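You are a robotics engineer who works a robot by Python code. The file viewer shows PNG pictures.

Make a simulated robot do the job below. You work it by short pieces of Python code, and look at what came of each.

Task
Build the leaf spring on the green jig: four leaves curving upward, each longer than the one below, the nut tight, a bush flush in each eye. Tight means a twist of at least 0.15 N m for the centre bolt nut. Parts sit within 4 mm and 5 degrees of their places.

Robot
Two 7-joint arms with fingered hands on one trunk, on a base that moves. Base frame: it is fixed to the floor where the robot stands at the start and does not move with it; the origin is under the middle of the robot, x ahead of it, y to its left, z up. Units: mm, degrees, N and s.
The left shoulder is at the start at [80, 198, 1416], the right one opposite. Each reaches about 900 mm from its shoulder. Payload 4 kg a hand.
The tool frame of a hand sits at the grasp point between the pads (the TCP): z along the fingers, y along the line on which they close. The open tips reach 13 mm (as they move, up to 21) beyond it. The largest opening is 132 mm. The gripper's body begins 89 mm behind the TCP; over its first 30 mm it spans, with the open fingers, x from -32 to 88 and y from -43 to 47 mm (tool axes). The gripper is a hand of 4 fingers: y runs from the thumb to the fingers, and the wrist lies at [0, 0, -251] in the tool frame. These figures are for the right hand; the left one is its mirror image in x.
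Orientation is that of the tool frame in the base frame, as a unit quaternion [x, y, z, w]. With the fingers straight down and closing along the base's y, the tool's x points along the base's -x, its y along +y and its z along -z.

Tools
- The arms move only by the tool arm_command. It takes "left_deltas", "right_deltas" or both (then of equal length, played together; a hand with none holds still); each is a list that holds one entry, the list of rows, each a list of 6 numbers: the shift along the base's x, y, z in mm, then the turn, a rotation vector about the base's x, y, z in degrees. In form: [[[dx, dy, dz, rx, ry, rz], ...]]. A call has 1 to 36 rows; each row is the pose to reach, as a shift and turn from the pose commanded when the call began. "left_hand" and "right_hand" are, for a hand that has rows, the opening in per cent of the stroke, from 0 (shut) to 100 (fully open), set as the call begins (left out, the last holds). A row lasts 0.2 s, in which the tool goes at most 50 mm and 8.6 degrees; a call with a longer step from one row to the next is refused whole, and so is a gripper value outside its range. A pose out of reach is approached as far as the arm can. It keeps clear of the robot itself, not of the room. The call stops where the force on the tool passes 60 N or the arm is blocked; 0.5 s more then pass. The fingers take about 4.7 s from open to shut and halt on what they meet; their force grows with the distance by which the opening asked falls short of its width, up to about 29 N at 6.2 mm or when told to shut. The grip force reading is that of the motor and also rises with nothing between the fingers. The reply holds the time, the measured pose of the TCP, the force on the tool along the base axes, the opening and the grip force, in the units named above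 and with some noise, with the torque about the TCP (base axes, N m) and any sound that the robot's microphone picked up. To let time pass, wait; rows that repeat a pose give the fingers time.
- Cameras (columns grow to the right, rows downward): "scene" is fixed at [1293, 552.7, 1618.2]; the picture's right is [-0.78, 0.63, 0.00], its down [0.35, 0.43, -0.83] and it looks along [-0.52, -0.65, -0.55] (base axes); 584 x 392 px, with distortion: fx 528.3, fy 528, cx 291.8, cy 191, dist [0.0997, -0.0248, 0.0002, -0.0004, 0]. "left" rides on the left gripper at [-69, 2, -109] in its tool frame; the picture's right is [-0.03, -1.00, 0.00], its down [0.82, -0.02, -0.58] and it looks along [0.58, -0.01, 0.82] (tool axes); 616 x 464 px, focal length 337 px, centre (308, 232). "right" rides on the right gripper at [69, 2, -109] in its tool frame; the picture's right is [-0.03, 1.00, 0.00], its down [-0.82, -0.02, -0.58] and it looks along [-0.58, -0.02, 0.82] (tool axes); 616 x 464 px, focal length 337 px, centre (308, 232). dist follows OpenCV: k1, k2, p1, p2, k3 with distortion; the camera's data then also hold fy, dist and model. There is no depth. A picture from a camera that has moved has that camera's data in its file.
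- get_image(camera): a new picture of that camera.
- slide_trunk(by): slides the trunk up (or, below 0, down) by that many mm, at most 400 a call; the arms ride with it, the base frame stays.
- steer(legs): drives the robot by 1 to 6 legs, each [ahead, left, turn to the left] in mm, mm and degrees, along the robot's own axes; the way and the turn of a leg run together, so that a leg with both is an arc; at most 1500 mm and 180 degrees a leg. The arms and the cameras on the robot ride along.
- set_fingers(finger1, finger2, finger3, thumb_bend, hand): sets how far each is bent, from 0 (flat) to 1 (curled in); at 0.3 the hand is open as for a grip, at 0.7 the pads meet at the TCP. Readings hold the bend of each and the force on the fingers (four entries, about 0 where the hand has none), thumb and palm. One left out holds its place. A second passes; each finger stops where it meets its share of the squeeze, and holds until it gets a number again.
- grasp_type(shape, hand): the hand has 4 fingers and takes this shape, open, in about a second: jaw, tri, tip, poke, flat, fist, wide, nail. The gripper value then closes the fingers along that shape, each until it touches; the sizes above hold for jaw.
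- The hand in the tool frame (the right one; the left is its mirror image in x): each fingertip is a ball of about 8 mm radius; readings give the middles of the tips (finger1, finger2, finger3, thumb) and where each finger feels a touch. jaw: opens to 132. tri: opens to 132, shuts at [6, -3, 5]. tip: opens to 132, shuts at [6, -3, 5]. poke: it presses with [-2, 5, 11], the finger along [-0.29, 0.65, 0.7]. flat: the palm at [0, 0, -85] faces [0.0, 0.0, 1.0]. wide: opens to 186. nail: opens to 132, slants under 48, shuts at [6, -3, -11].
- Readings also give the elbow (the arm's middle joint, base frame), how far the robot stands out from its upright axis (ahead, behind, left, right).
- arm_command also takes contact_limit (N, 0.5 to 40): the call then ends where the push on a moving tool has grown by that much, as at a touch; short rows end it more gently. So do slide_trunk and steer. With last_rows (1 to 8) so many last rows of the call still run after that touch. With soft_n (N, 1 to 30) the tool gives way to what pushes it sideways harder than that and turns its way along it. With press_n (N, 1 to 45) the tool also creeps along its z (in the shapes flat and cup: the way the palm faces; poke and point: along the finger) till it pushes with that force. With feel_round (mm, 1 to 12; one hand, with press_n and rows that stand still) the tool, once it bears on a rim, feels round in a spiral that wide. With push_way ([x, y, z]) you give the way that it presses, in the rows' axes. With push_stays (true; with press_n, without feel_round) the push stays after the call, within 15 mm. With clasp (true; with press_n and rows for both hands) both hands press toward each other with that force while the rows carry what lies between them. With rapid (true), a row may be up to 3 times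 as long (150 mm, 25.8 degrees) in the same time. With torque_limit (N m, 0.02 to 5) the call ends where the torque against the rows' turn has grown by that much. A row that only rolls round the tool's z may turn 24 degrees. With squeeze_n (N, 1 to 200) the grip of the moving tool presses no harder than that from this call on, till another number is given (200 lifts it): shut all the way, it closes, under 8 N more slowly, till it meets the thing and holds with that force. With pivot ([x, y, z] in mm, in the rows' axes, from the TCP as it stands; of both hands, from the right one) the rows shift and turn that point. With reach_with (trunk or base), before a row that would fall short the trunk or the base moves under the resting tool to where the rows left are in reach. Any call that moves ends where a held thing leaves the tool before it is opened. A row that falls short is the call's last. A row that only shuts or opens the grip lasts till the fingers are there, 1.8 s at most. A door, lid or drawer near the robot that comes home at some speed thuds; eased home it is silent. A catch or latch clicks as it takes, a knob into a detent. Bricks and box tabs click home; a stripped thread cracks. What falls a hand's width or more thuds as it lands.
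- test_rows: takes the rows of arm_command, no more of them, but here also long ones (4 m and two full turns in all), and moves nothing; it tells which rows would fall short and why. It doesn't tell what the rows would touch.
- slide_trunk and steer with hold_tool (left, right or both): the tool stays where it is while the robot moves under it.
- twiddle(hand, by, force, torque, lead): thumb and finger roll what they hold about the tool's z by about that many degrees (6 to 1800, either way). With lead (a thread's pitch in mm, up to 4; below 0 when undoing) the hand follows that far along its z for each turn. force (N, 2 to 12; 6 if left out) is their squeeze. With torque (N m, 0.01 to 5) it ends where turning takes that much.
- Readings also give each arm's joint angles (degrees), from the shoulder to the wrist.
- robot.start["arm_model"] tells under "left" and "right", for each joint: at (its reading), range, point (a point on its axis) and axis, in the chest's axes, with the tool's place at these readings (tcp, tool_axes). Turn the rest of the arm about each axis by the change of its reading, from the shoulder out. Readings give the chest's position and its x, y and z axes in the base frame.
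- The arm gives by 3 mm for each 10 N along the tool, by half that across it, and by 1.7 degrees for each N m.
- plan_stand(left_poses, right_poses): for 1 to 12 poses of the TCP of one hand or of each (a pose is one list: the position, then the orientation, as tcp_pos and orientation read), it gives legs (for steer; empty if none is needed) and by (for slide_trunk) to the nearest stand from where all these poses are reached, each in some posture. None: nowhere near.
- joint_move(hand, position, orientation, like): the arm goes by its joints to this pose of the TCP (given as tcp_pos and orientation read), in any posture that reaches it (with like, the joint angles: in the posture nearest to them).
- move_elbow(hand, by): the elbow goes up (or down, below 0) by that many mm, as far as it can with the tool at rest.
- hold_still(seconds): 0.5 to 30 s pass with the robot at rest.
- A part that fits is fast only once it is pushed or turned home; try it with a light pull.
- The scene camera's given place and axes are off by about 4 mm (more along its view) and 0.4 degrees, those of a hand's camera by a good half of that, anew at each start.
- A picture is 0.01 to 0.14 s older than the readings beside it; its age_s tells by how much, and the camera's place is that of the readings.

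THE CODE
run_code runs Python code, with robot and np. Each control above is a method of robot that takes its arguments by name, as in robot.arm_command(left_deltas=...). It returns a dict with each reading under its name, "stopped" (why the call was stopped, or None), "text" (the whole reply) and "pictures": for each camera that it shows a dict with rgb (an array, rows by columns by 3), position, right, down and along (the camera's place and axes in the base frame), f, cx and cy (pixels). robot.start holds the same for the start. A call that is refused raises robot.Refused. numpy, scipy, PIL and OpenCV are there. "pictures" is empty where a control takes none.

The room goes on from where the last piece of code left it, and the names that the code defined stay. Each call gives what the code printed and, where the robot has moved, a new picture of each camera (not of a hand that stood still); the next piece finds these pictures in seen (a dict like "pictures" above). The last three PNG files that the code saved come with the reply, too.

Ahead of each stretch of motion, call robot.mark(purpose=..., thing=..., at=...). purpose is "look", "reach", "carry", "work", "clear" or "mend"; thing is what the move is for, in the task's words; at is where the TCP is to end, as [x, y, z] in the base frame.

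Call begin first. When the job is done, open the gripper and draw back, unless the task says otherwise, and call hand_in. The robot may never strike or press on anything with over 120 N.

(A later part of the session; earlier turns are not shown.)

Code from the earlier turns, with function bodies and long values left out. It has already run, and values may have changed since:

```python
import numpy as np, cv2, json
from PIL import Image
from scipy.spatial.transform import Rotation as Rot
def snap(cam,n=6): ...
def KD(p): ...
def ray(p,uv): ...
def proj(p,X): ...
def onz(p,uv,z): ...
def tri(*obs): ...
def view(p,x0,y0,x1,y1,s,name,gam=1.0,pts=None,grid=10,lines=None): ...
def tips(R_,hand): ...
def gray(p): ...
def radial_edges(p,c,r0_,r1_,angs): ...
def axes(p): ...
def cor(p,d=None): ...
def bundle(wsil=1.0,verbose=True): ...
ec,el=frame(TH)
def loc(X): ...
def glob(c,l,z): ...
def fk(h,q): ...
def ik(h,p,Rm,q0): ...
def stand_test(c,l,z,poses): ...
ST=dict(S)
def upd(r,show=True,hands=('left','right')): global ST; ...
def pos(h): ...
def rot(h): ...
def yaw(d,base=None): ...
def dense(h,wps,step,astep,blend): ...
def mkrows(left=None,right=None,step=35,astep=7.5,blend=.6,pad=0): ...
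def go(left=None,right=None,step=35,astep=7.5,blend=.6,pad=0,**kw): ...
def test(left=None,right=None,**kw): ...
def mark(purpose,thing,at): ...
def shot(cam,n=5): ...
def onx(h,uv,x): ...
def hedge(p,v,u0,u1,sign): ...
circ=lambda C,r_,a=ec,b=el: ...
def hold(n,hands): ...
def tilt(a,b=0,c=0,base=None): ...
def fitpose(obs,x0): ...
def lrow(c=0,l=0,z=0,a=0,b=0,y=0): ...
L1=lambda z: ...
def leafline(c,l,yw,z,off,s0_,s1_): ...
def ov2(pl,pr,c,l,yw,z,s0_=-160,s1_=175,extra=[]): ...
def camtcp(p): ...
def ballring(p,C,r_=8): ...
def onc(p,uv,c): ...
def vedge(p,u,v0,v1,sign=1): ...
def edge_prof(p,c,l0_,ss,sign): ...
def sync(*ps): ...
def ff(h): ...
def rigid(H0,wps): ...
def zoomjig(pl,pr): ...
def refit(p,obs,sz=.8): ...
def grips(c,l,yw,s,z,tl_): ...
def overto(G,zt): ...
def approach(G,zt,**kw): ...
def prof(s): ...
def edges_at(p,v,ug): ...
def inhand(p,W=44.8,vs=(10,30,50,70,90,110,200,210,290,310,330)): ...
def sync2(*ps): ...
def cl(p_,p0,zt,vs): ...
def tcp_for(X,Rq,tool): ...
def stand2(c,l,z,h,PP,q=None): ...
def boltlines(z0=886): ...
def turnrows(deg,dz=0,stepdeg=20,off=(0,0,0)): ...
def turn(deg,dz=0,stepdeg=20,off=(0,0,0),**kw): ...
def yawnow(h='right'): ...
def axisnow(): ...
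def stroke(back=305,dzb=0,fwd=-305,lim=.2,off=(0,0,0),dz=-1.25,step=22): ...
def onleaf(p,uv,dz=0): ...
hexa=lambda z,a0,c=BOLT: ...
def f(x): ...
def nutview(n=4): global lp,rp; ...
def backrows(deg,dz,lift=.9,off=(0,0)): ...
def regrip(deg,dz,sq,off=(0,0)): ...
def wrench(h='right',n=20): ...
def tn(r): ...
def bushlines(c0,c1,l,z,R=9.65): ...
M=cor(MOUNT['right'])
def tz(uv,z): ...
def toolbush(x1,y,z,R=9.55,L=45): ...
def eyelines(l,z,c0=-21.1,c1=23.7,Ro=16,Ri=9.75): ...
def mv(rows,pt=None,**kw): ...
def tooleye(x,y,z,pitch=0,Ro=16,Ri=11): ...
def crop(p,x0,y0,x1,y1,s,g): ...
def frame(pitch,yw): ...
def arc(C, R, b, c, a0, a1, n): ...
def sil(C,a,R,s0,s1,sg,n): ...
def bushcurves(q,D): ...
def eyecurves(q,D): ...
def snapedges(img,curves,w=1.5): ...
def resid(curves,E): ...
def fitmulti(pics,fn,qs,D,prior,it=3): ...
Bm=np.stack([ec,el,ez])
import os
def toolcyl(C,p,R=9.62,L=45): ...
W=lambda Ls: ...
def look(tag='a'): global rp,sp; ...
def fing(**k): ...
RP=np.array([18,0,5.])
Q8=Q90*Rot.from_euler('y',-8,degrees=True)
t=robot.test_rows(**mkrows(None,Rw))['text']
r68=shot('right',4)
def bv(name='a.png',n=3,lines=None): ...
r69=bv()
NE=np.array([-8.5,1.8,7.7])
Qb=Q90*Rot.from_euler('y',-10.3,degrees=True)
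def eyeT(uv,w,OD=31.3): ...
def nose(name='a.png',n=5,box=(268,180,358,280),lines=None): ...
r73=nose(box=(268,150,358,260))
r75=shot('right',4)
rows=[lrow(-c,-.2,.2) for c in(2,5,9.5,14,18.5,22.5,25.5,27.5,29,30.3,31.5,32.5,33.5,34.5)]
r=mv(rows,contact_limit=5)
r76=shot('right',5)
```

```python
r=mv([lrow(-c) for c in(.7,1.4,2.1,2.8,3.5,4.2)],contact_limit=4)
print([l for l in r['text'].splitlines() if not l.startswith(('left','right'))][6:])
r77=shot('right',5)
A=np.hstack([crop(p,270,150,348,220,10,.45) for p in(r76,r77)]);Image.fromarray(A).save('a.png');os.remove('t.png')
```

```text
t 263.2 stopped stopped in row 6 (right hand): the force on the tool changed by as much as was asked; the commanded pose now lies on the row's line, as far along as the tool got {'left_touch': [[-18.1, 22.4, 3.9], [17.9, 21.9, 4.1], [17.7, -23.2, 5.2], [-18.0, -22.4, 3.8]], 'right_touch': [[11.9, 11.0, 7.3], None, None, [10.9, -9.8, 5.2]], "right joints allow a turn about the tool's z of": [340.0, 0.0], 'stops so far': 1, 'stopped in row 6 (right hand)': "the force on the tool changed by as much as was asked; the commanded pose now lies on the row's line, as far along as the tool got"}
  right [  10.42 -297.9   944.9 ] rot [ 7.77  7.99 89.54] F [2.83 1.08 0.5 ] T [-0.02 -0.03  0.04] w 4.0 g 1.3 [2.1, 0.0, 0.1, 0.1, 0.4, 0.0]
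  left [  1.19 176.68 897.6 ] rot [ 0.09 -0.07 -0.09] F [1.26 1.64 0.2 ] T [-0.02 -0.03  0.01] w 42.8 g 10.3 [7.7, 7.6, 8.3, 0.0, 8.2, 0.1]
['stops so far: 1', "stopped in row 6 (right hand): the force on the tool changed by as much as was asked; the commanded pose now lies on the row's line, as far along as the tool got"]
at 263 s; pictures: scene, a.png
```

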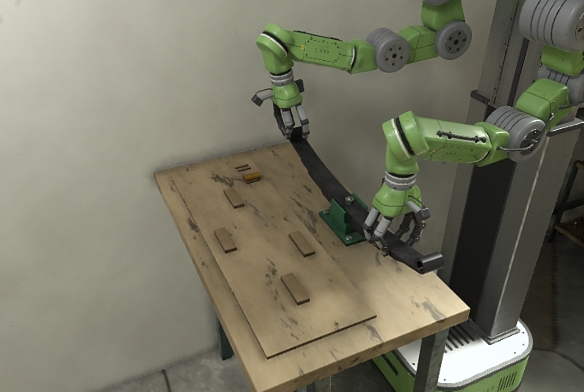

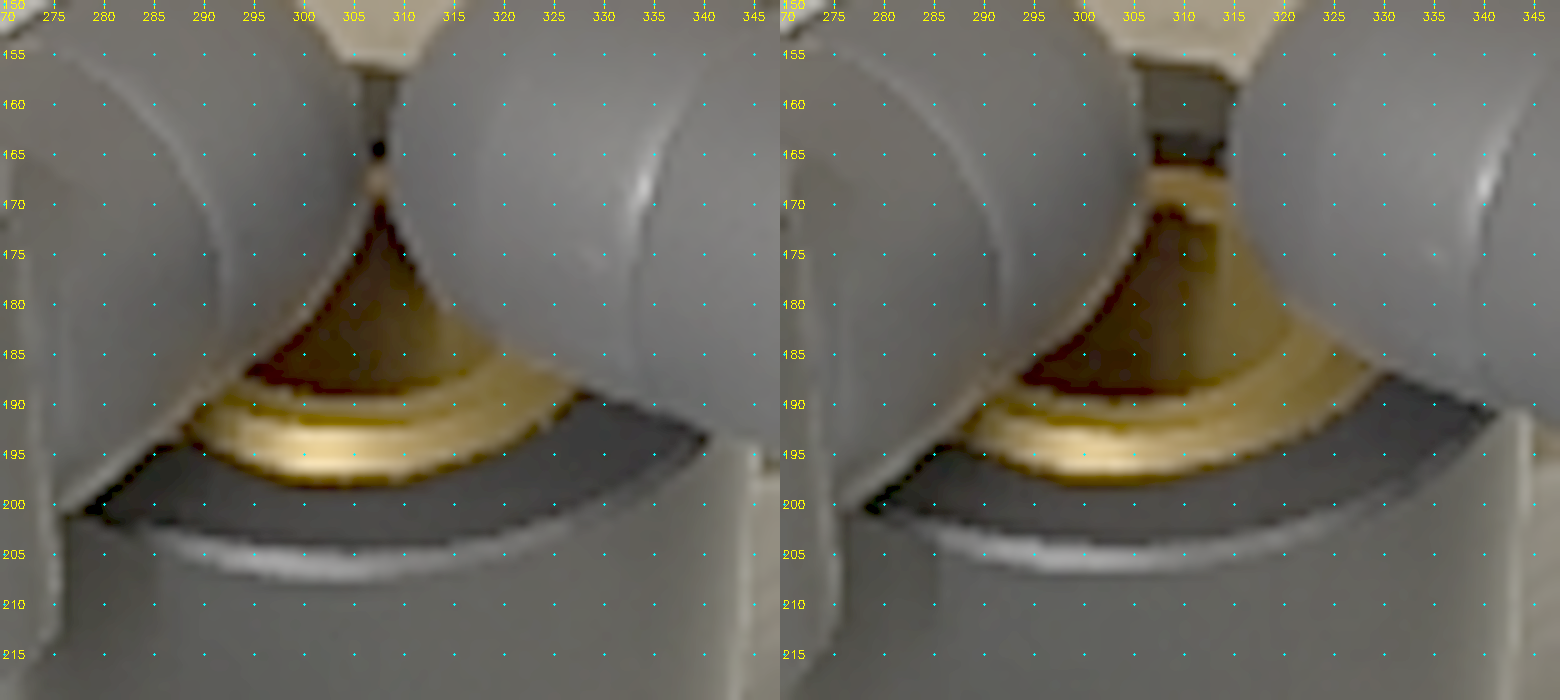

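```python
r=mv([lrow(-c) for c in(.7,1.4,2.1,2.6,2.6)],contact_limit=10)
print([l for l in r['text'].splitlines() if not l.startswith(('left','right'))][6:],r['right_fingertips'])
r78=shot('right',5)
A=np.hstack([crop(p,270,150,348,220,10,.45) for p in(r77,r78)]);Image.fromarray(A).save('a.png');os.remove('t.png')
```

```text
t 264.8 stopped stopped in row 4 (right hand): the held thing left the tool; the commanded pose is now the measured one {'left_touch': [[-18.4, 21.6, 3.7], [18.1, 21.6, 5.1], [18.4, -23.2, 4.2], [-18.7, -22.9, 4.2]], 'right_touch': [[11.8, 13.0, 6.6], None, None, [12.2, -11.4, 8.3]], "right joints allow a turn about the tool's z of": [340.0, 0.0], 'stops so far': 1, 'stopped in row 4 (right hand)': 'the held thing left the tool; the commanded pose is now the measured one'}
  right [  10.45 -297.58  944.5 ] rot [ 7.69  7.89 89.55] F [ 5.18 -1.03  0.3 ] T [-0.03 -0.08 -0.05] w 4.9 g 2.4 [1.5, 0.0, 0.1, 0.1, 3.7, 0.0]
  left [  2.52 178.44 897.8 ] rot [ 0.09 -0.07 -0.16] F [1.52 1.39 0.2 ] T [-0.03 -0.01 -0.05] w 42.8 g 10.0 [7.4, 7.7, 8.3, 0.0, 8.2, 0.0]
['stops so far: 1', 'stopped in row 4 (right hand): the held thing left the tool; the commanded pose is now the measured one'] [[18.3, 12.3, 6.4], [-18.4, 37.6, 4.5], [-18.1, -39.0, 4.7], [18.0, -8.1, 5.5]]
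at 265 s; pictures: scene, a.png
```

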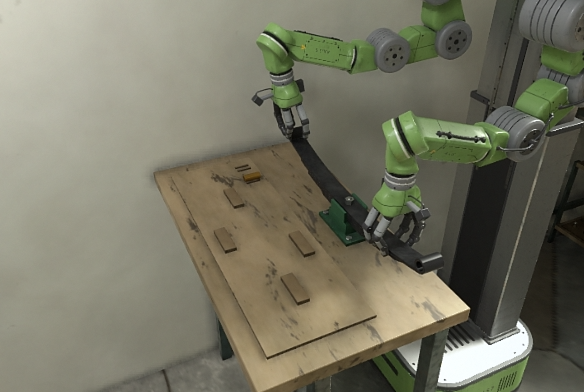

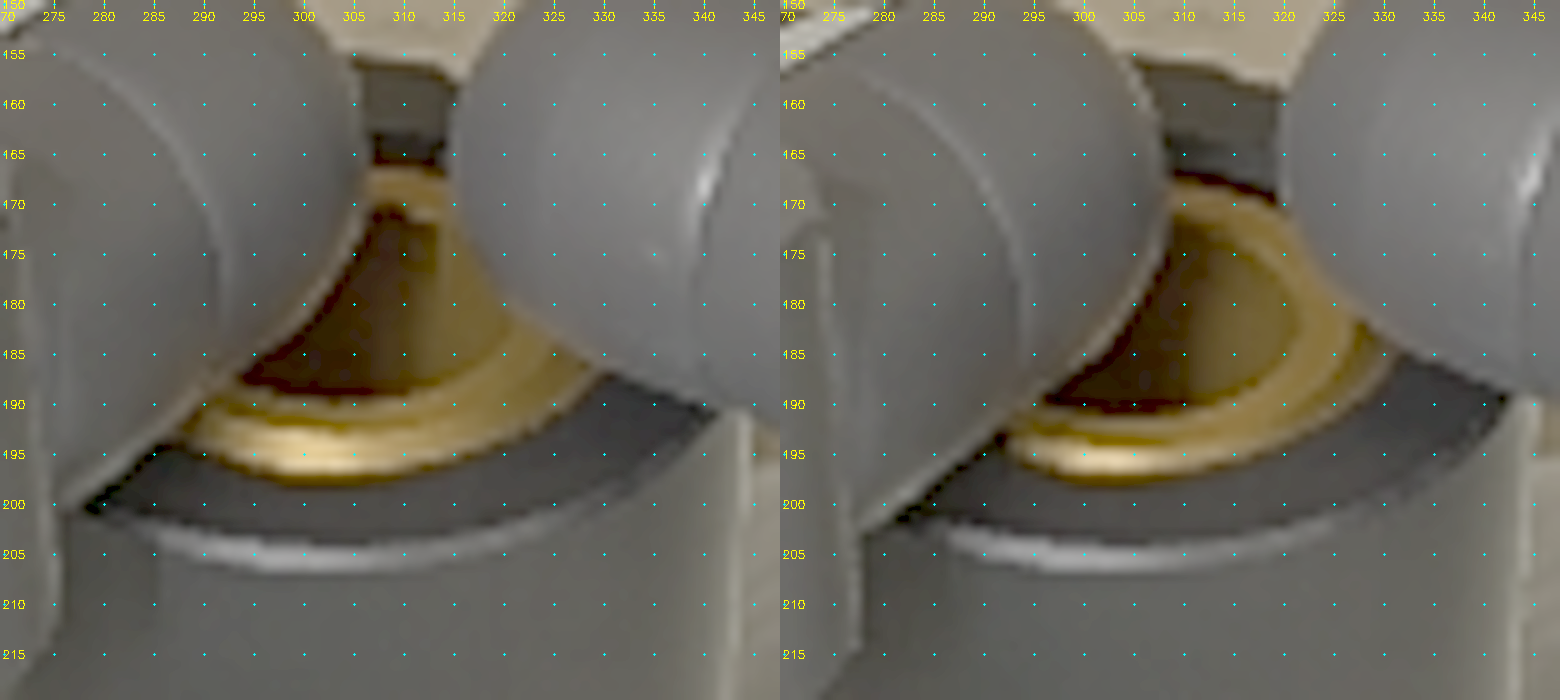

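```python
mark('clear','bush',pos('right')+58*ec)
r=mv([lrow(c) for c in(4,16,34,50,58)])
r79=shot('right',6);s79=shot('scene',10);sync2(r79)
view(M|{'rgb':r79['rgb']},265,235,355,365,8,'a.png',.45,grid=5)
Qp=Q8
pick=tcp_for(glob(146,-281.5,840),Qp,RP)
ins=[tcp_for(glob(c,297.5,937),Qb,NE) for c in(60,0)]
P=lambda X,Q:[round(float(v),4) for v in np.r_[X,Q.as_quat()]]
print(robot.plan_stand(right_poses=[P(x,Qb) for x in ins])['text'])
print(robot.plan_stand(right_poses=[P(x,Qb) for x in ins]+[P(pick,Qp)])['text'])
QL=Rot.from_rotvec(8*el,degrees=True)*yaw(-90);print(Bm@QL.apply([-69,0,-109]))
print(robot.plan_stand(left_poses=[P(x,QL) for x in ins]+[P(pick,QL)])['text'])
print(robot.plan_stand(left_poses=[P(x,QL) for x in ins])['text'])
print(ST['right_joint angles'],ST['right_elbow'],ST['left_elbow'],[ (j['at'],j['range']) for j in robot.start['arm_model']['right']['joints']] if 'joints' in robot.start['arm_model']['right'] else robot.start['arm_model']['right'])
```

```text
t 265.7 stopped stopped in row 3 (right hand): the held thing left the tool; the commanded pose is now the measured one {'left_touch': [[-17.8, 22.2, 4.6], [18.1, 21.6, 4.9], [17.8, -22.7, 4.4], [-17.6, -23.0, 3.9]], "right joints allow a turn about the tool's z of": [340.0, -10.0], 'stops so far': 1, 'stopped in row 3 (right hand)': 'the held thing left the tool; the commanded pose is now the measured one'}
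  right [  40.07 -295.05  944.2 ] rot [ 8.02  8.11 89.53] F [ 0.3   0.48 -0.3 ] T [-0.05  0.01 -0.02] w 1.3 g 0.0 [0.1, 0.1, 0.0, 0.0, 0.1, 0.1]
  left [  2.13 178.35 897.8 ] rot [ 0.09 -0.07 -0.09] F [-0.45  2.77  0.3 ] T [-0.05 -0.01  0.04] w 42.6 g 10.4 [8.3, 7.5, 7.9, 0.0, 7.2, 0.1]
sync right [  39.2  -295.36  943.78] [ 8.17  8.16 89.54]
legs: [[75.0, 225.0, 0.0]]
by: 0.0
legs: [[75.0, 150.0, 0.0], [0.0, 0.0, 15.0]]
by: 0.0
[83.5   0.   98.34]
legs: [[150.0, -75.0, 0.0], [0.0, 0.0, -15.0]]
by: 0.0
legs: []
by: 0.0
[7.2, -13.8, 89.9, 30.2, 110.0, 157.8, -165.8] [272.6, -380.1, 1142.3] [290.5, 39.0, 1077.7] {'at': [35.16, -40.4, 56.94, 99.57, 112.4, 156.77, -12.79], 'range': [[-107.0, 107.0], [-66.0, 124.0], [-26.0, 95.0], [2.0, 147.0], [-164.0, 164.0], [-164.0, 164.0], [-172.0, 172.0]], 'point': [[76.9, -196.0, 100.5], [77.1, -196.1, 0.5], [-11.6, -133.6, -127.6], [56.0, -181.1, -278.2], [140.6, -240.7, -267.3], [292.7, -348.0, -175.6], [293.0, -348.0, -245.6]], 'axis': [[0.0021, -0.001, -1.0], [-0.5759, -0.8175, -0.0004], [-0.5759, -0.8175, -0.0004], [-0.5759, -0.8175, -0.0004], [0.7332, -0.5167, 0.4421], [0.8463, -0.1923, -0.4969], [0.0037, -0.001, -1.0]], 'slides': [False, False, False, False, False, False, False], 'tcp': [293.6, -348.2, -427.0], 'tool_axes': [[-1.0, 0.0002, -0.0037], [0.0002, 1.0, -0.001], [0.0037, -0.001, -1.0]]}
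at 266 s; pictures: scene, right, a.png
```

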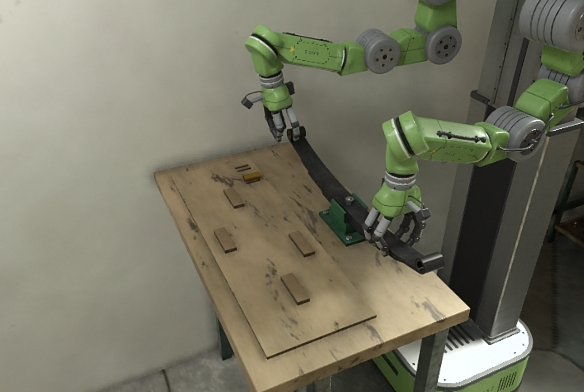

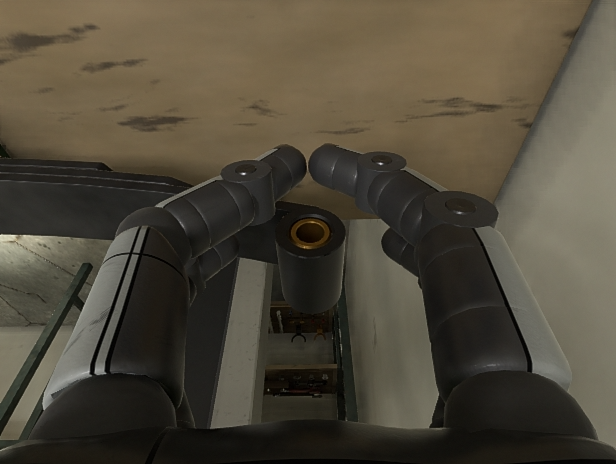

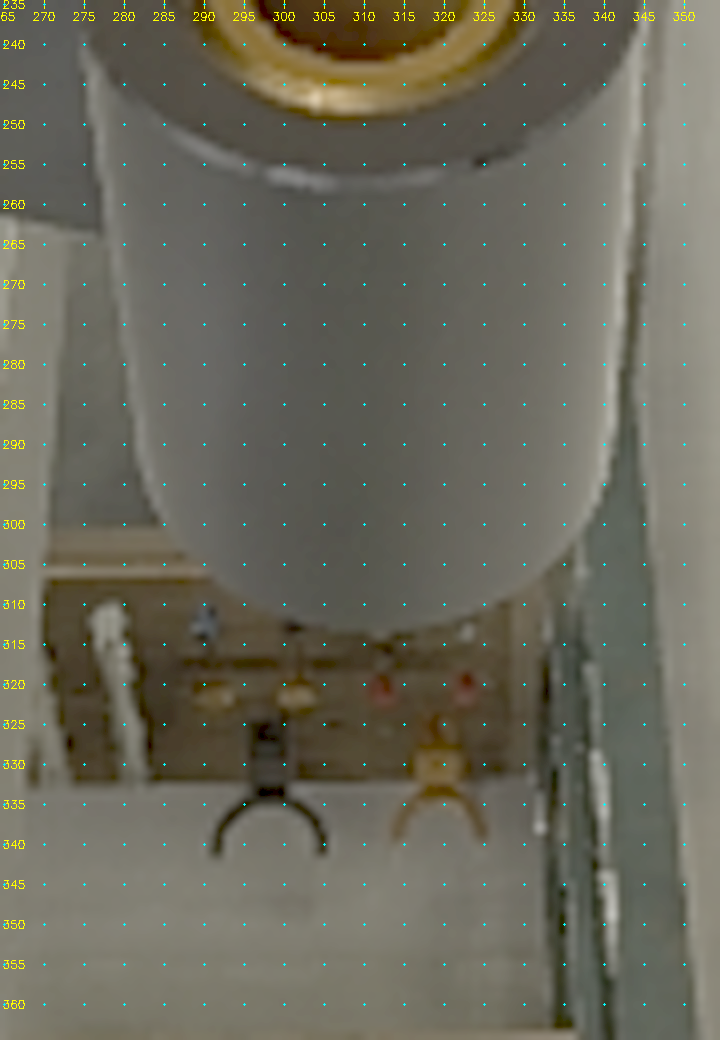

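```python
view(M|{'rgb':r79['rgb']},265,195,355,275,10,'c.png',.45,grid=5)
Rw=[(glob(72,-294,944),rot('right')),(tcp_for(glob(135,-284,905),Q8,RP),Q8),(tcp_for(glob(146,-281.5,863),Q8,RP),Q8)]
a=mkrows(None,Rw,step=13);n=len(a['right_deltas'][0]);print(n)
zz=np.r_[[0]*4,108*(1-np.cos(np.pi*np.arange(1,n-3)/(n-4)))/2]
a['left_deltas']=[[lrow(z=z) for z in zz]]
t=robot.test_rows(**a)['text'];print(t[:60],zz);assert t.startswith('every')
mark('reach','bush',tcp_for(glob(146,-281.5,840),Q8,RP))
r=upd(robot.arm_command(**a,right_hand=25,left_hand=48))
r80=shot('right',5);s80=shot('scene',10);sync2(r80);print(loc(pos('right')+rot('right').apply(RP)),loc(camtcp(r80)[0]))
view(cor(r80),240,80,380,220,7,'a.png',.55,lines=bushlines(120,163,-281.5,840),grid=5)
```

```text
13
left hand would fall short: row 11, 12, 13 (row 11: joint 3, [  0.     0.     0.     0.     3.26  12.63  27.    44.62  63.38  81.    95.37 104.74 108.  ]
Traceback (most recent call last):
  File "code135", line 6, in <module>
    t=robot.test_rows(**a)['text'];print(t[:60],zz);assert t.startswith('every')
                                                           ~~~~~~~~~~~~^^^^^^^^^
AssertionError
at 266 s; pictures: scene, c.png
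```

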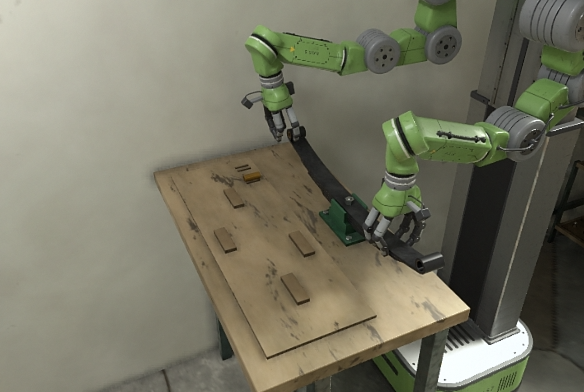

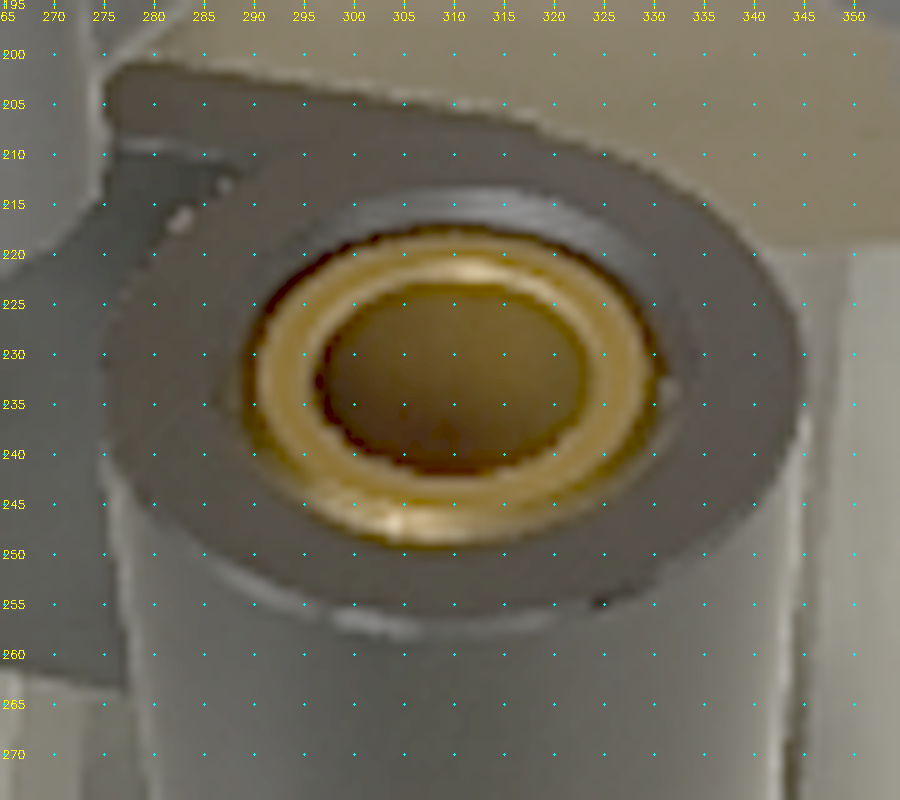

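```python
zz=[0,0,0,0,4,14,28,42,54,62,66,67,67];cc=[0,0,0,0,0,0,2,12,34,60,85,100,105]
a['left_deltas']=[[lrow(c=-c,z=z) for z,c in zip(zz,cc)]]
t=robot.test_rows(**a)['text'];print(t[:300]);assert t.startswith('every')
mark('reach','bush',tcp_for(glob(146,-281.5,840),Q8,RP))
r=upd(robot.arm_command(**a,right_hand=25,left_hand=48))
r80=shot('right',5);s80=shot('scene',10);sync2(r80);print(loc(pos('right')+rot('right').apply(RP)),loc(camtcp(r80)[0]))
view(cor(r80),240,80,380,220,7,'a.png',.55,lines=bushlines(120,163,-281.5,840),grid=5)
```

```text
every row is in reach
left fingertips at the last pose, as now bent (base frame): [[462.0, 43.0, 960.0], [454.0, 8.0, 960.0], [508.0, -5.0, 960.0], [517.0, 30.0, 961.0]]
right fingertips at the last pose, as now bent (base frame): [[619.0, -494.0, 863.0], [577.0, -516.0, 869.0], [595.0, -440.0, 869.
t 269.3 stopped None {"left joints allow a turn about the tool's z of": [90.0, -250.0], "right joints allow a turn about the tool's z of": [340.0, -30.0], 'stops so far': 1}
  left [-104.44  177.32  964.3 ] rot [ 0.09 -0.07 -0.09] F [ 0.38 -0.32  0.3 ] T [ 0.03 -0.02  0.01] w 62.7 g 0.0 [0.0, 0.0, 0.1, 0.0, 0.0, 0.0]
  right [ 128.24 -281.13  871.1 ] rot [ 6.18  5.98 89.67] F [0.17 0.14 0.3 ] T [-0.02  0.01 -0.01] w 32.3 g 0.1 [0.1, 0.1, 0.0, 0.0, 0.0, 0.0]
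sync right [ 128.23 -281.48  871.04] [ 6.26  5.97 89.71]
[ 145.38 -281.51  863.64] [ 128.21 -281.84  870.97]
at 269 s; pictures: scene, right, left, a.png
```

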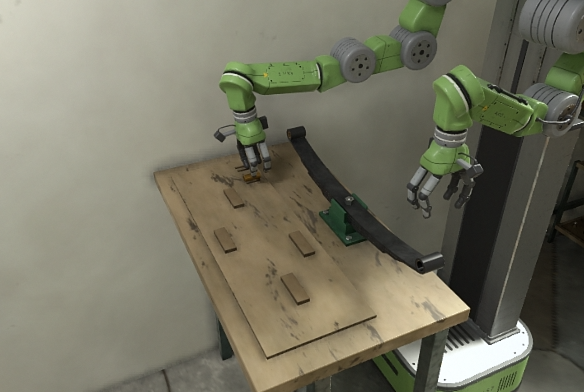

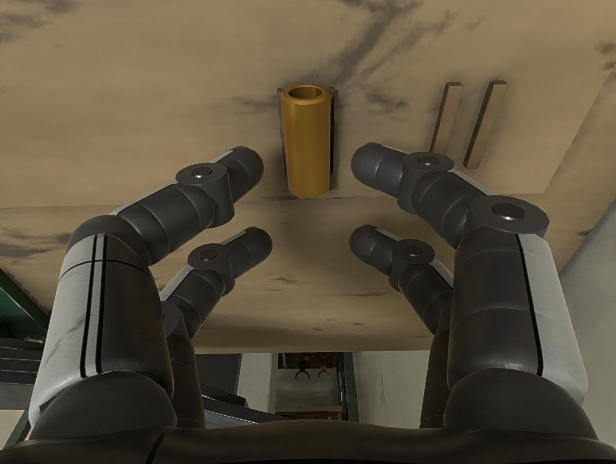

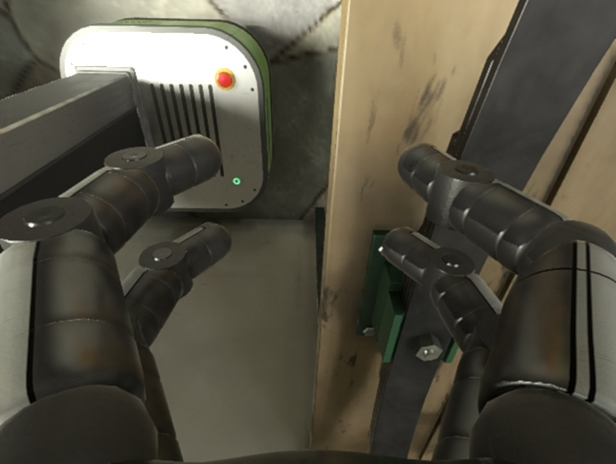

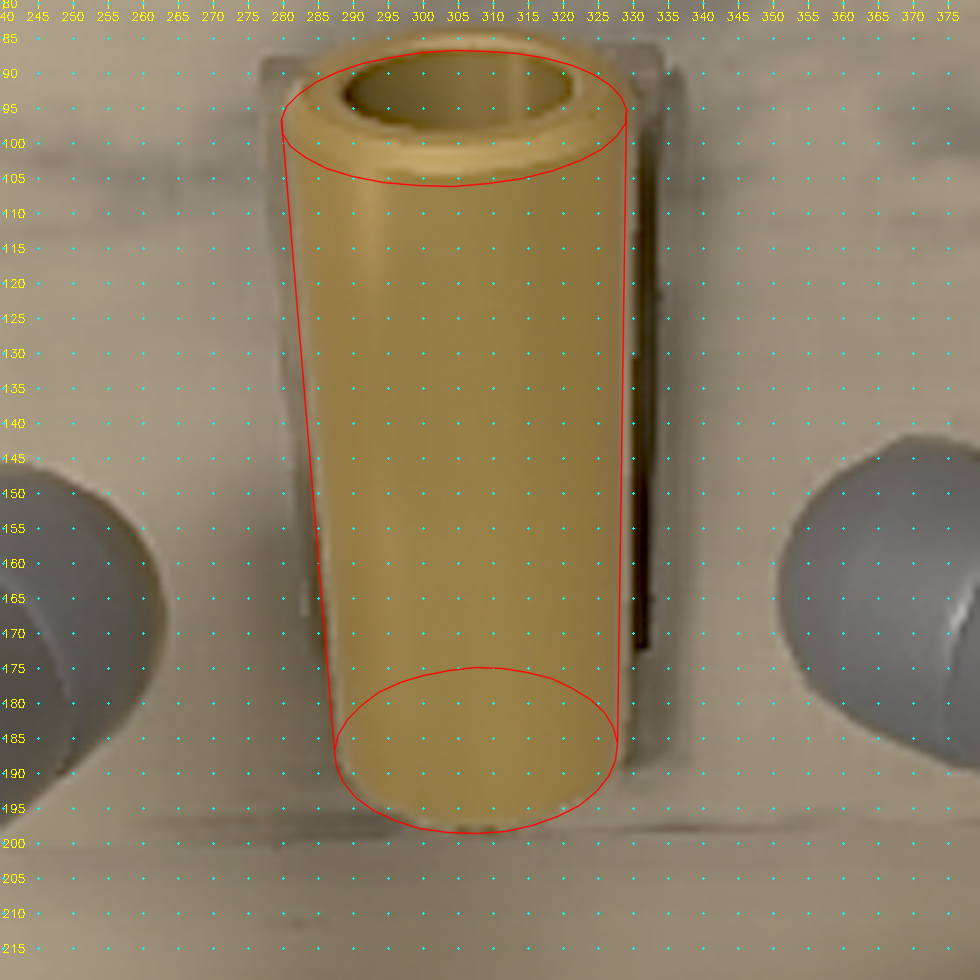

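```python
rows=[lrow(1.0*f,0,-z) for f,z in((.5,4),(1,9),(1,14),(1,18),(1,20.3),(1,21.8),(1,23),(1,24),(1,25),(1,26))]
r=mv(rows,RP,contact_limit=1.5)
print(loc(pos('right')+rot('right').apply(RP)))
r81=bv('b.png')
assert r['stopped']
r=upd(robot.arm_command(**hold(3,['right']),right_hand=0,squeeze_n=200),hands=['right']);print(r['right_fingertips'])
r82=bv(lines=toolcyl(NE,10.3,9.5))
```

```text
t 271.9 stopped None {'right_touch': [[23.9, 23.8, 14.3], None, None, None], "right joints allow a turn about the tool's z of": [330.0, -40.0], 'stops so far': 1}
  right [ 128.95 -282.81  846.5 ] rot [ 6.18  5.98 89.67] F [-0.27 -0.58 -0.2 ] T [ 0.    0.   -0.01] w 32.3 g 0.0 [0.2, 0.0, 0.0, 0.1, 0.0, 0.0]
  left [-104.22  177.69  963.8 ] rot [ 0.09 -0.07 -0.09] F [0.51 0.02 0.  ] T [0.   0.03 0.01] w 62.7 g 0.0 [0.0, 0.0, 0.0, 0.0, 0.0, 0.1]
[ 146.11 -282.86  839.12]
Traceback (most recent call last):
  File "code137", line 5, in <module>
    assert r['stopped']
           ~^^^^^^^^^^^
AssertionError
at 272 s; pictures: scene, right, b.png
```

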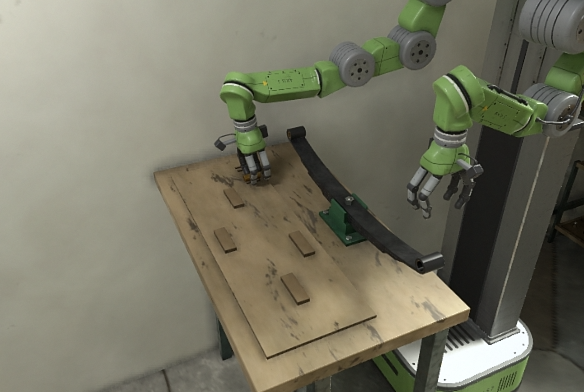

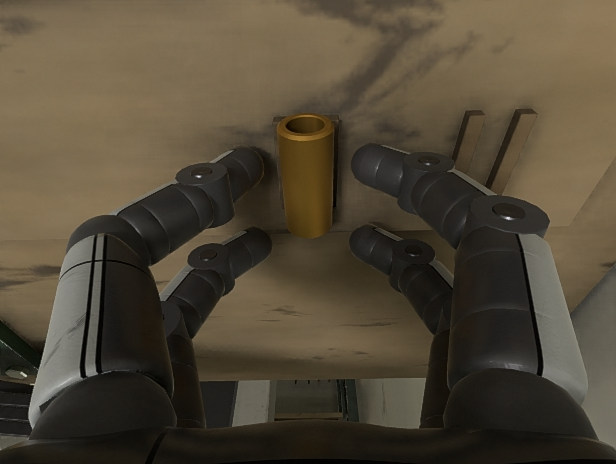

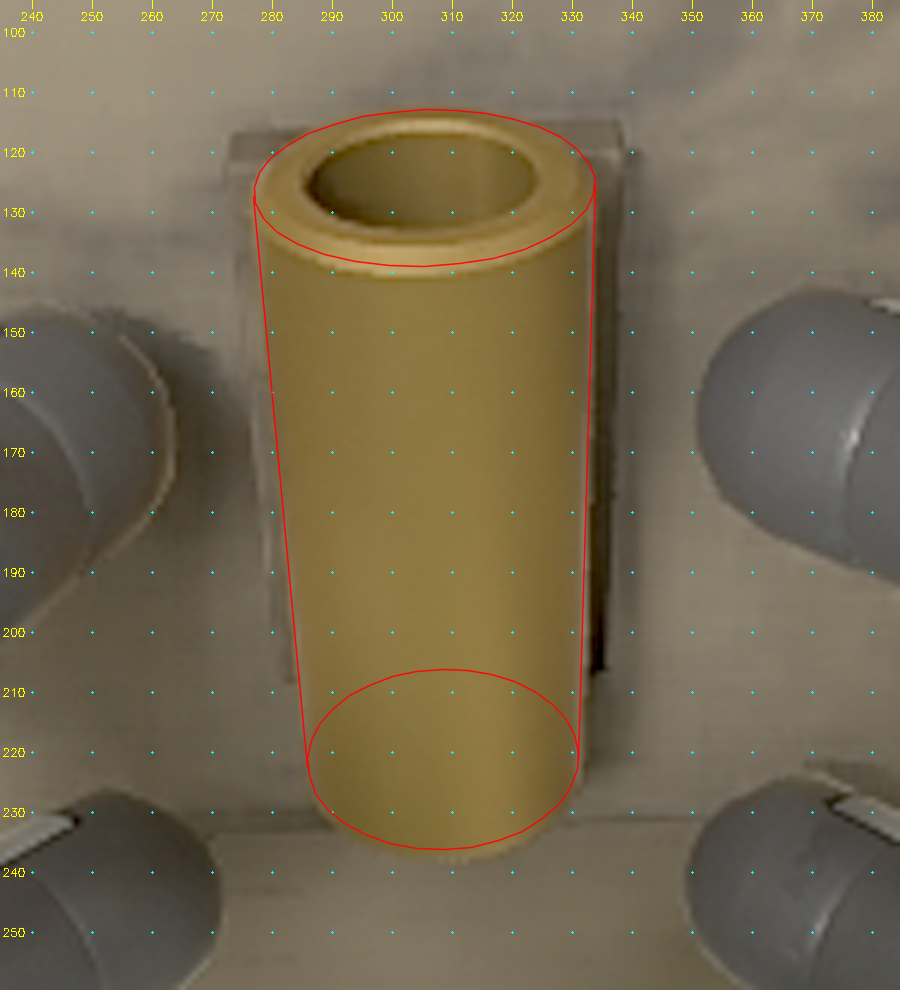

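```python
r=upd(robot.arm_command(**hold(3,['right']),right_hand=0,squeeze_n=200),hands=['right']);print(r['right_fingertips'])
if min(ff('right')[[0,3]])>18:
    r=fing(finger2=.51,finger3=.51)
r82=bv(lines=toolcyl(NE,10.3,9.5))
```

```text
t 274.2 stopped None {'left_mean force': [-0.07, 0.06, -0.07], 'right_mean force': [-0.11, -0.42, 1.27], 'right_touch': [[18.2, 9.9, 5.7], None, None, [18.4, -10.3, 5.3]], "right joints allow a turn about the tool's z of": [330.0, -40.0], 'stops so far': 1}
  right [ 128.67 -282.06  846.1 ] rot [ 6.01  5.96 89.67] F [ 0.53 -0.49  1.5 ] T [-0.   -0.04 -0.04] w 8.6 g 11.4 [10.0, 0.0, 0.0, 0.0, 8.6, 0.0]
[[18.5, 14.8, 4.9], [-17.6, 7.5, 4.7], [-18.0, -4.5, 4.9], [19.3, -15.2, 5.2]]
at 274 s; pictures: scene, right, a.png
```

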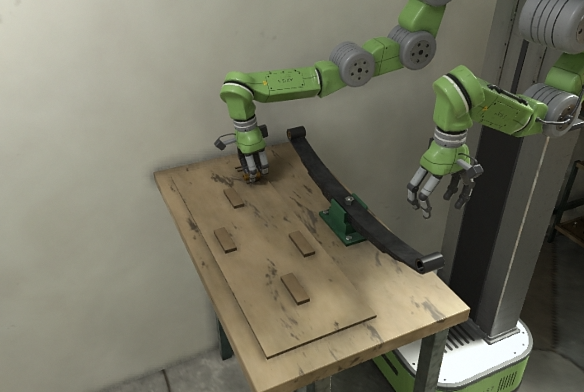

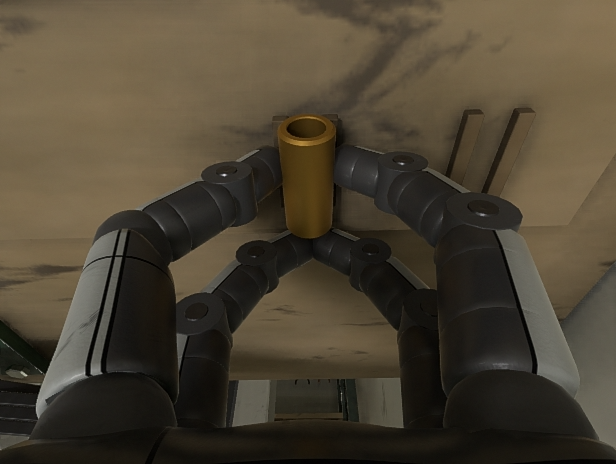

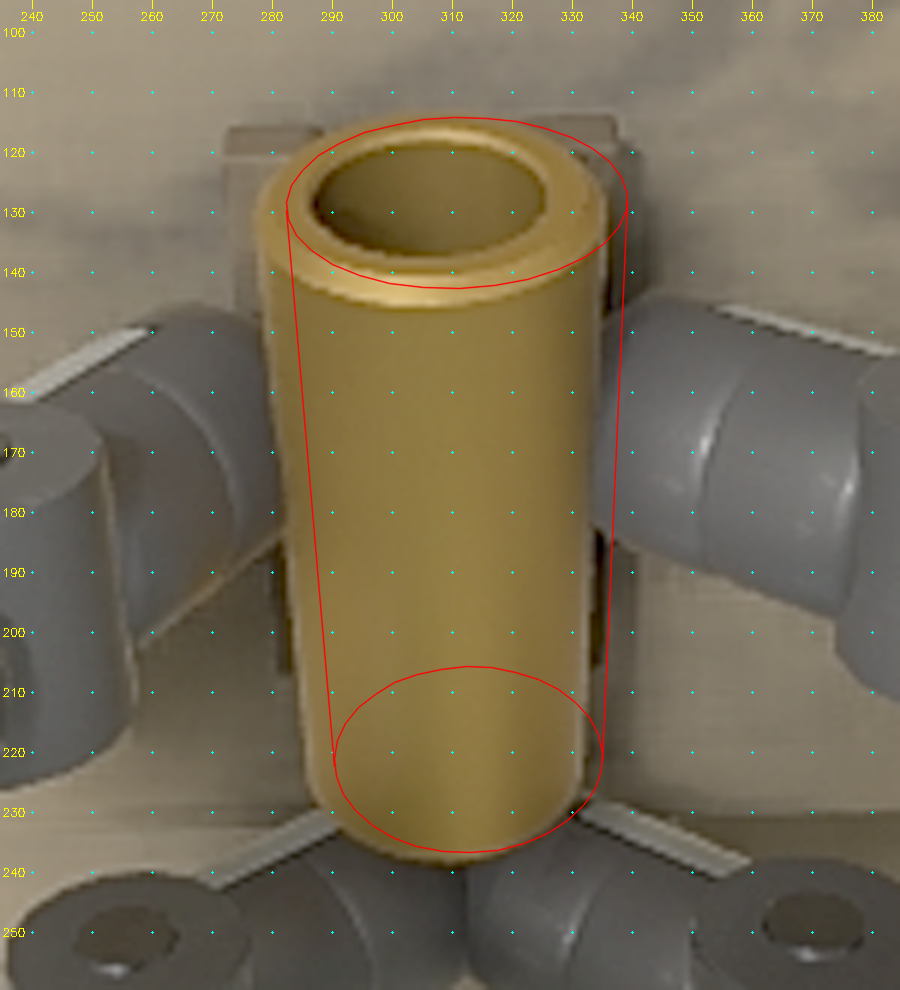

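```python
r=upd(robot.arm_command(right_deltas=[[lrow(z=1.0)]*3],right_hand=0),hands=['right']);print(r['right_fingertips'])
if min(ff('right')[[0,3]])>18:
    r=fing(finger2=.51,finger3=.51)
r83=bv(lines=toolcyl([-8.5,0,7.2],12,9.5))
```

```text
t 275.3 stopped None {'left_mean force': [0.06, 0.08, -0.11], 'right_mean force': [-1.09, -1.85, 2.74], 'right_touch': [[18.6, 10.5, 4.4], None, None, [17.8, -8.7, 4.0]], "right joints allow a turn about the tool's z of": [330.0, -40.0], 'stops so far': 1}
  right [ 129.06 -281.55  846.4 ] rot [ 6.    5.96 89.56] F [-0.97 -2.39  3.3 ] T [-0.03 -0.07 -0.07] w 8.4 g 20.5 [18.4, 0.1, 0.0, 0.1, 15.4, 0.0]
[[17.6, 14.3, 4.9], [-17.3, 6.3, 4.5], [-18.0, -4.5, 4.9], [18.9, -13.7, 4.7]]
at 275 s; pictures: scene, a.png
```

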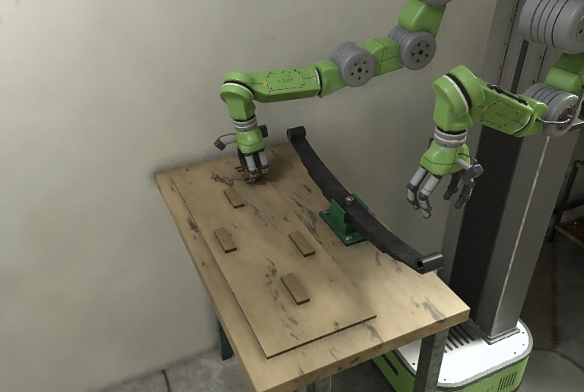

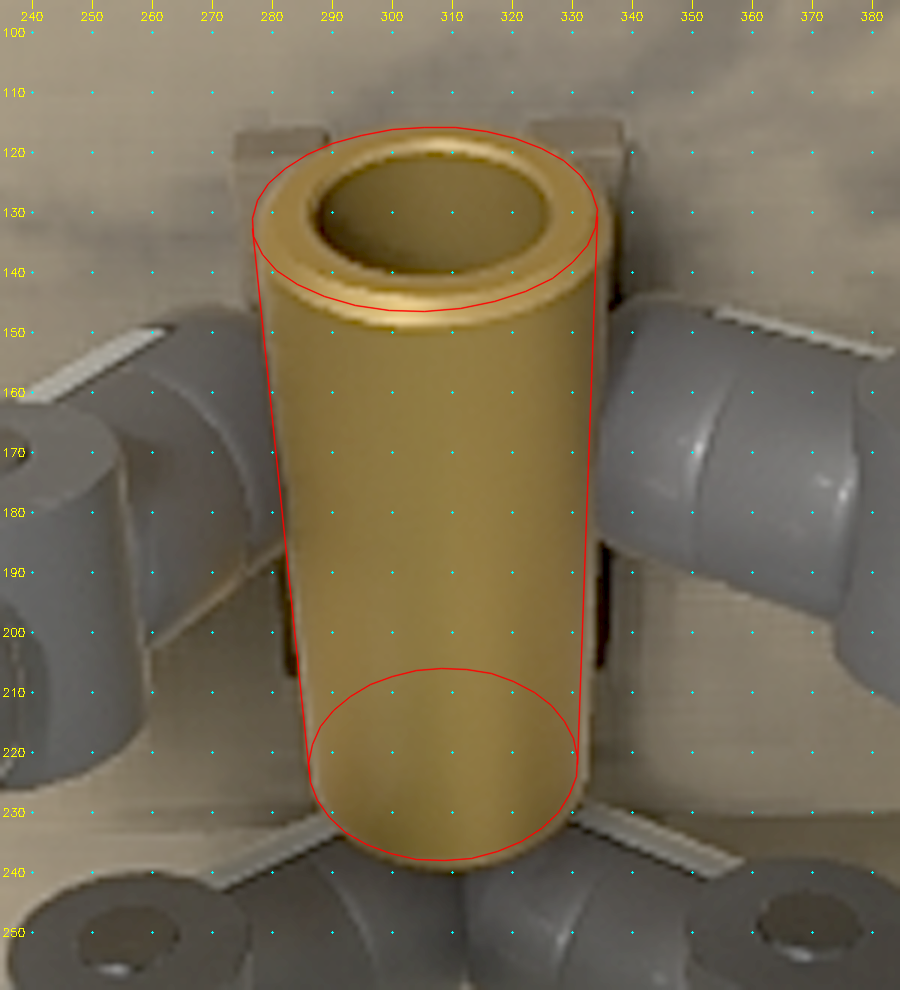

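```python
mark('mend','bush',pos('right')+[0,0,2])
r=upd(robot.arm_command(right_deltas=[[lrow(z=z) for z in(0,0,.6,1.4,1.4)]],right_hand=18),hands=['right']);print(r['right_fingertips'])
r84=shot('right',4)
A=np.hstack([crop(p,265,100,350,250,6,.55) for p in(r68,r81,r84)]);Image.fromarray(A).save('a.png');os.remove('t.png')
```

```text
t 277.3 stopped None {"right joints allow a turn about the tool's z of": [330.0, -40.0], 'stops so far': 1}
  right [ 128.18 -280.02  847.  ] rot [ 6.18  5.98 89.67] F [0.49 0.12 0.1 ] T [-0.    0.02 -0.03] w 25.1 g 0.2 [0.1, 0.1, 0.0, 0.1, 0.0, 0.1]
[[17.1, 19.9, 4.5], [-17.6, 20.6, 5.1], [-18.0, -18.8, 5.6], [19.3, -20.7, 5.3]]
at 277 s; pictures: scene, right, a.png
```

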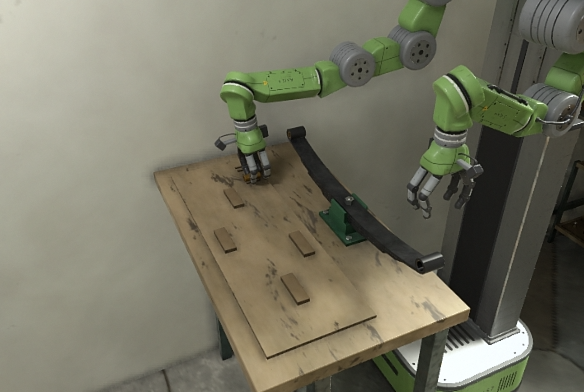

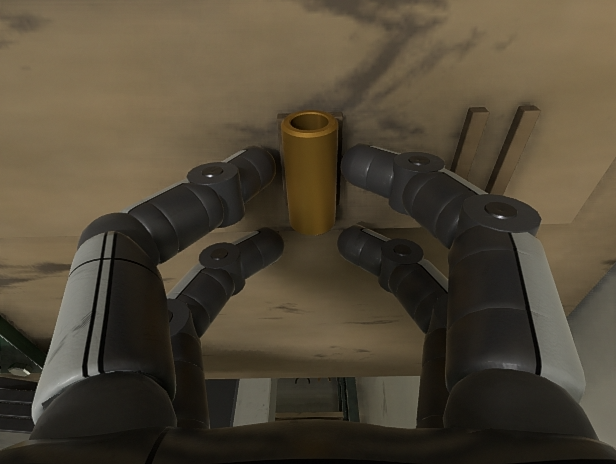

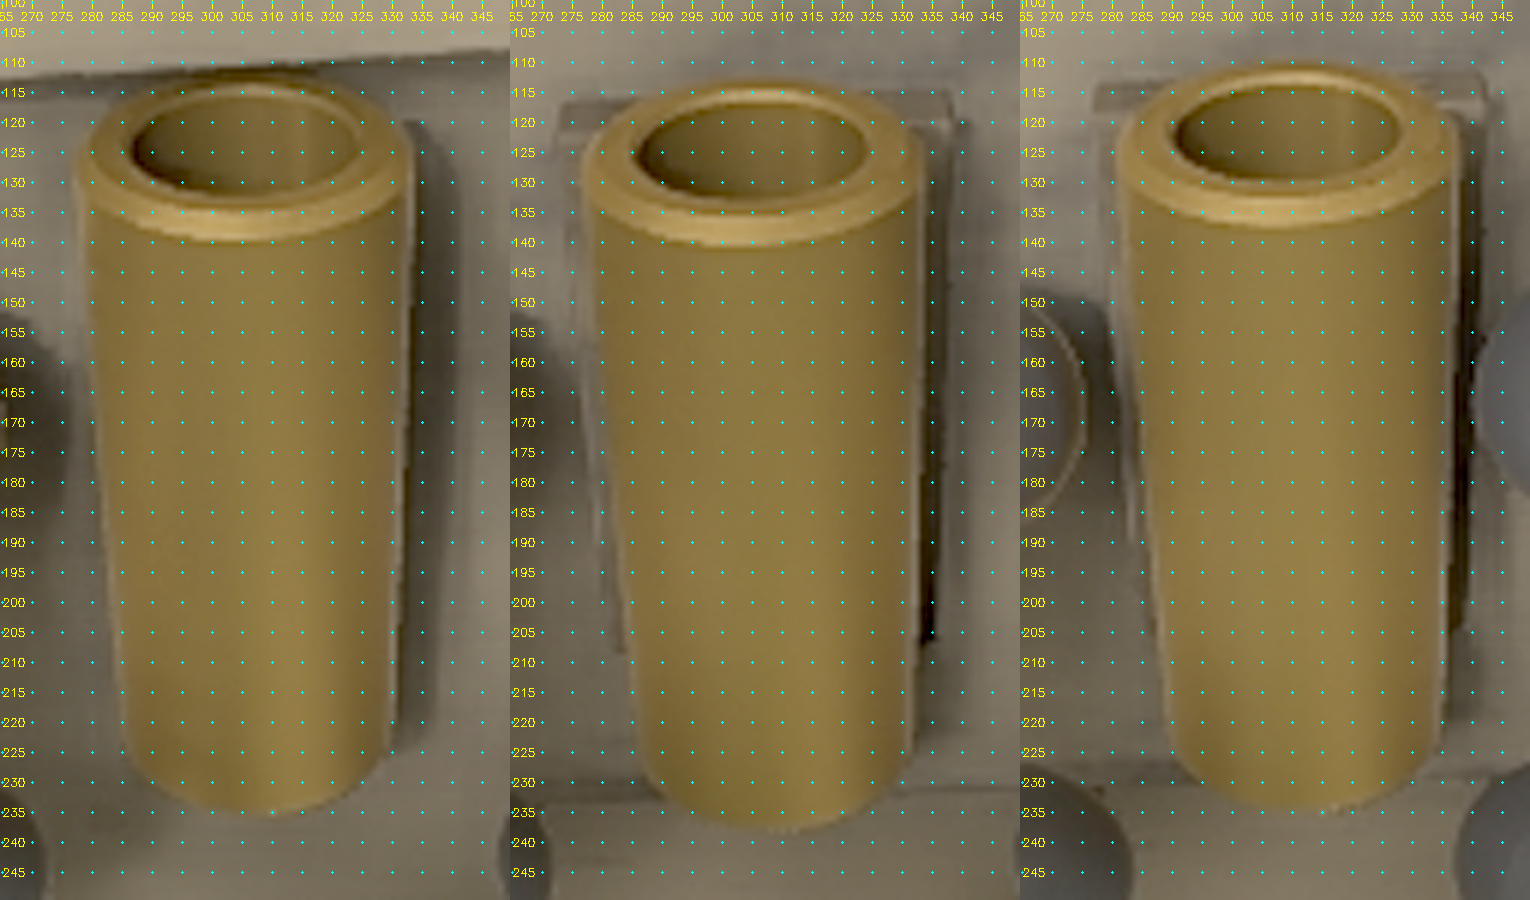

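```python
r=upd(robot.arm_command(right_deltas=[[lrow(.5,-1.0,1.7)]*2]),hands=['right'])
r85=shot('right',3)
r=upd(robot.arm_command(**hold(3,['right']),right_hand=0,squeeze_n=200),hands=['right']);print(r['right_fingertips'])
r86=shot('right',3)
A=np.hstack([crop(p,265,100,350,250,5,.55) for p in(r68,r85,r69,r86)]);Image.fromarray(A).save('a.png');os.remove('t.png')
```

```text
t 278.0 stopped None {"right joints allow a turn about the tool's z of": [330.0, -40.0], 'stops so far': 1}
  right [ 130.18 -281.49  849.4 ] rot [ 6.18  5.98 89.67] F [-0.07 -0.12 -0.6 ] T [-0.02 -0.   -0.01] w 25.1 g 0.0 [0.0, 0.0, 0.0, 0.1, 0.0, 0.1]
t 280.1 stopped None {'left_mean force': [-0.03, 0.01, 0.17], 'right_mean force': [-0.11, 0.01, 0.23], 'right_touch': [[19.4, 9.7, 4.6], None, None, [18.9, -9.3, 4.5]], "right joints allow a turn about the tool's z of": [330.0, -40.0], 'stops so far': 1}
  right [ 130.21 -281.18  849.9 ] rot [ 6.18  5.98 89.67] F [-0.22 -0.36  0.4 ] T [ 0.01 -0.04  0.01] w 11.4 g 28.9 [25.5, 0.1, 0.0, 0.0, 25.7, 0.0]
[[17.3, 14.0, 4.5], [-17.4, 5.6, 3.2], [-18.1, -3.9, 4.0], [19.6, -12.4, 3.9]]
at 280 s; pictures: scene, right, a.png
```

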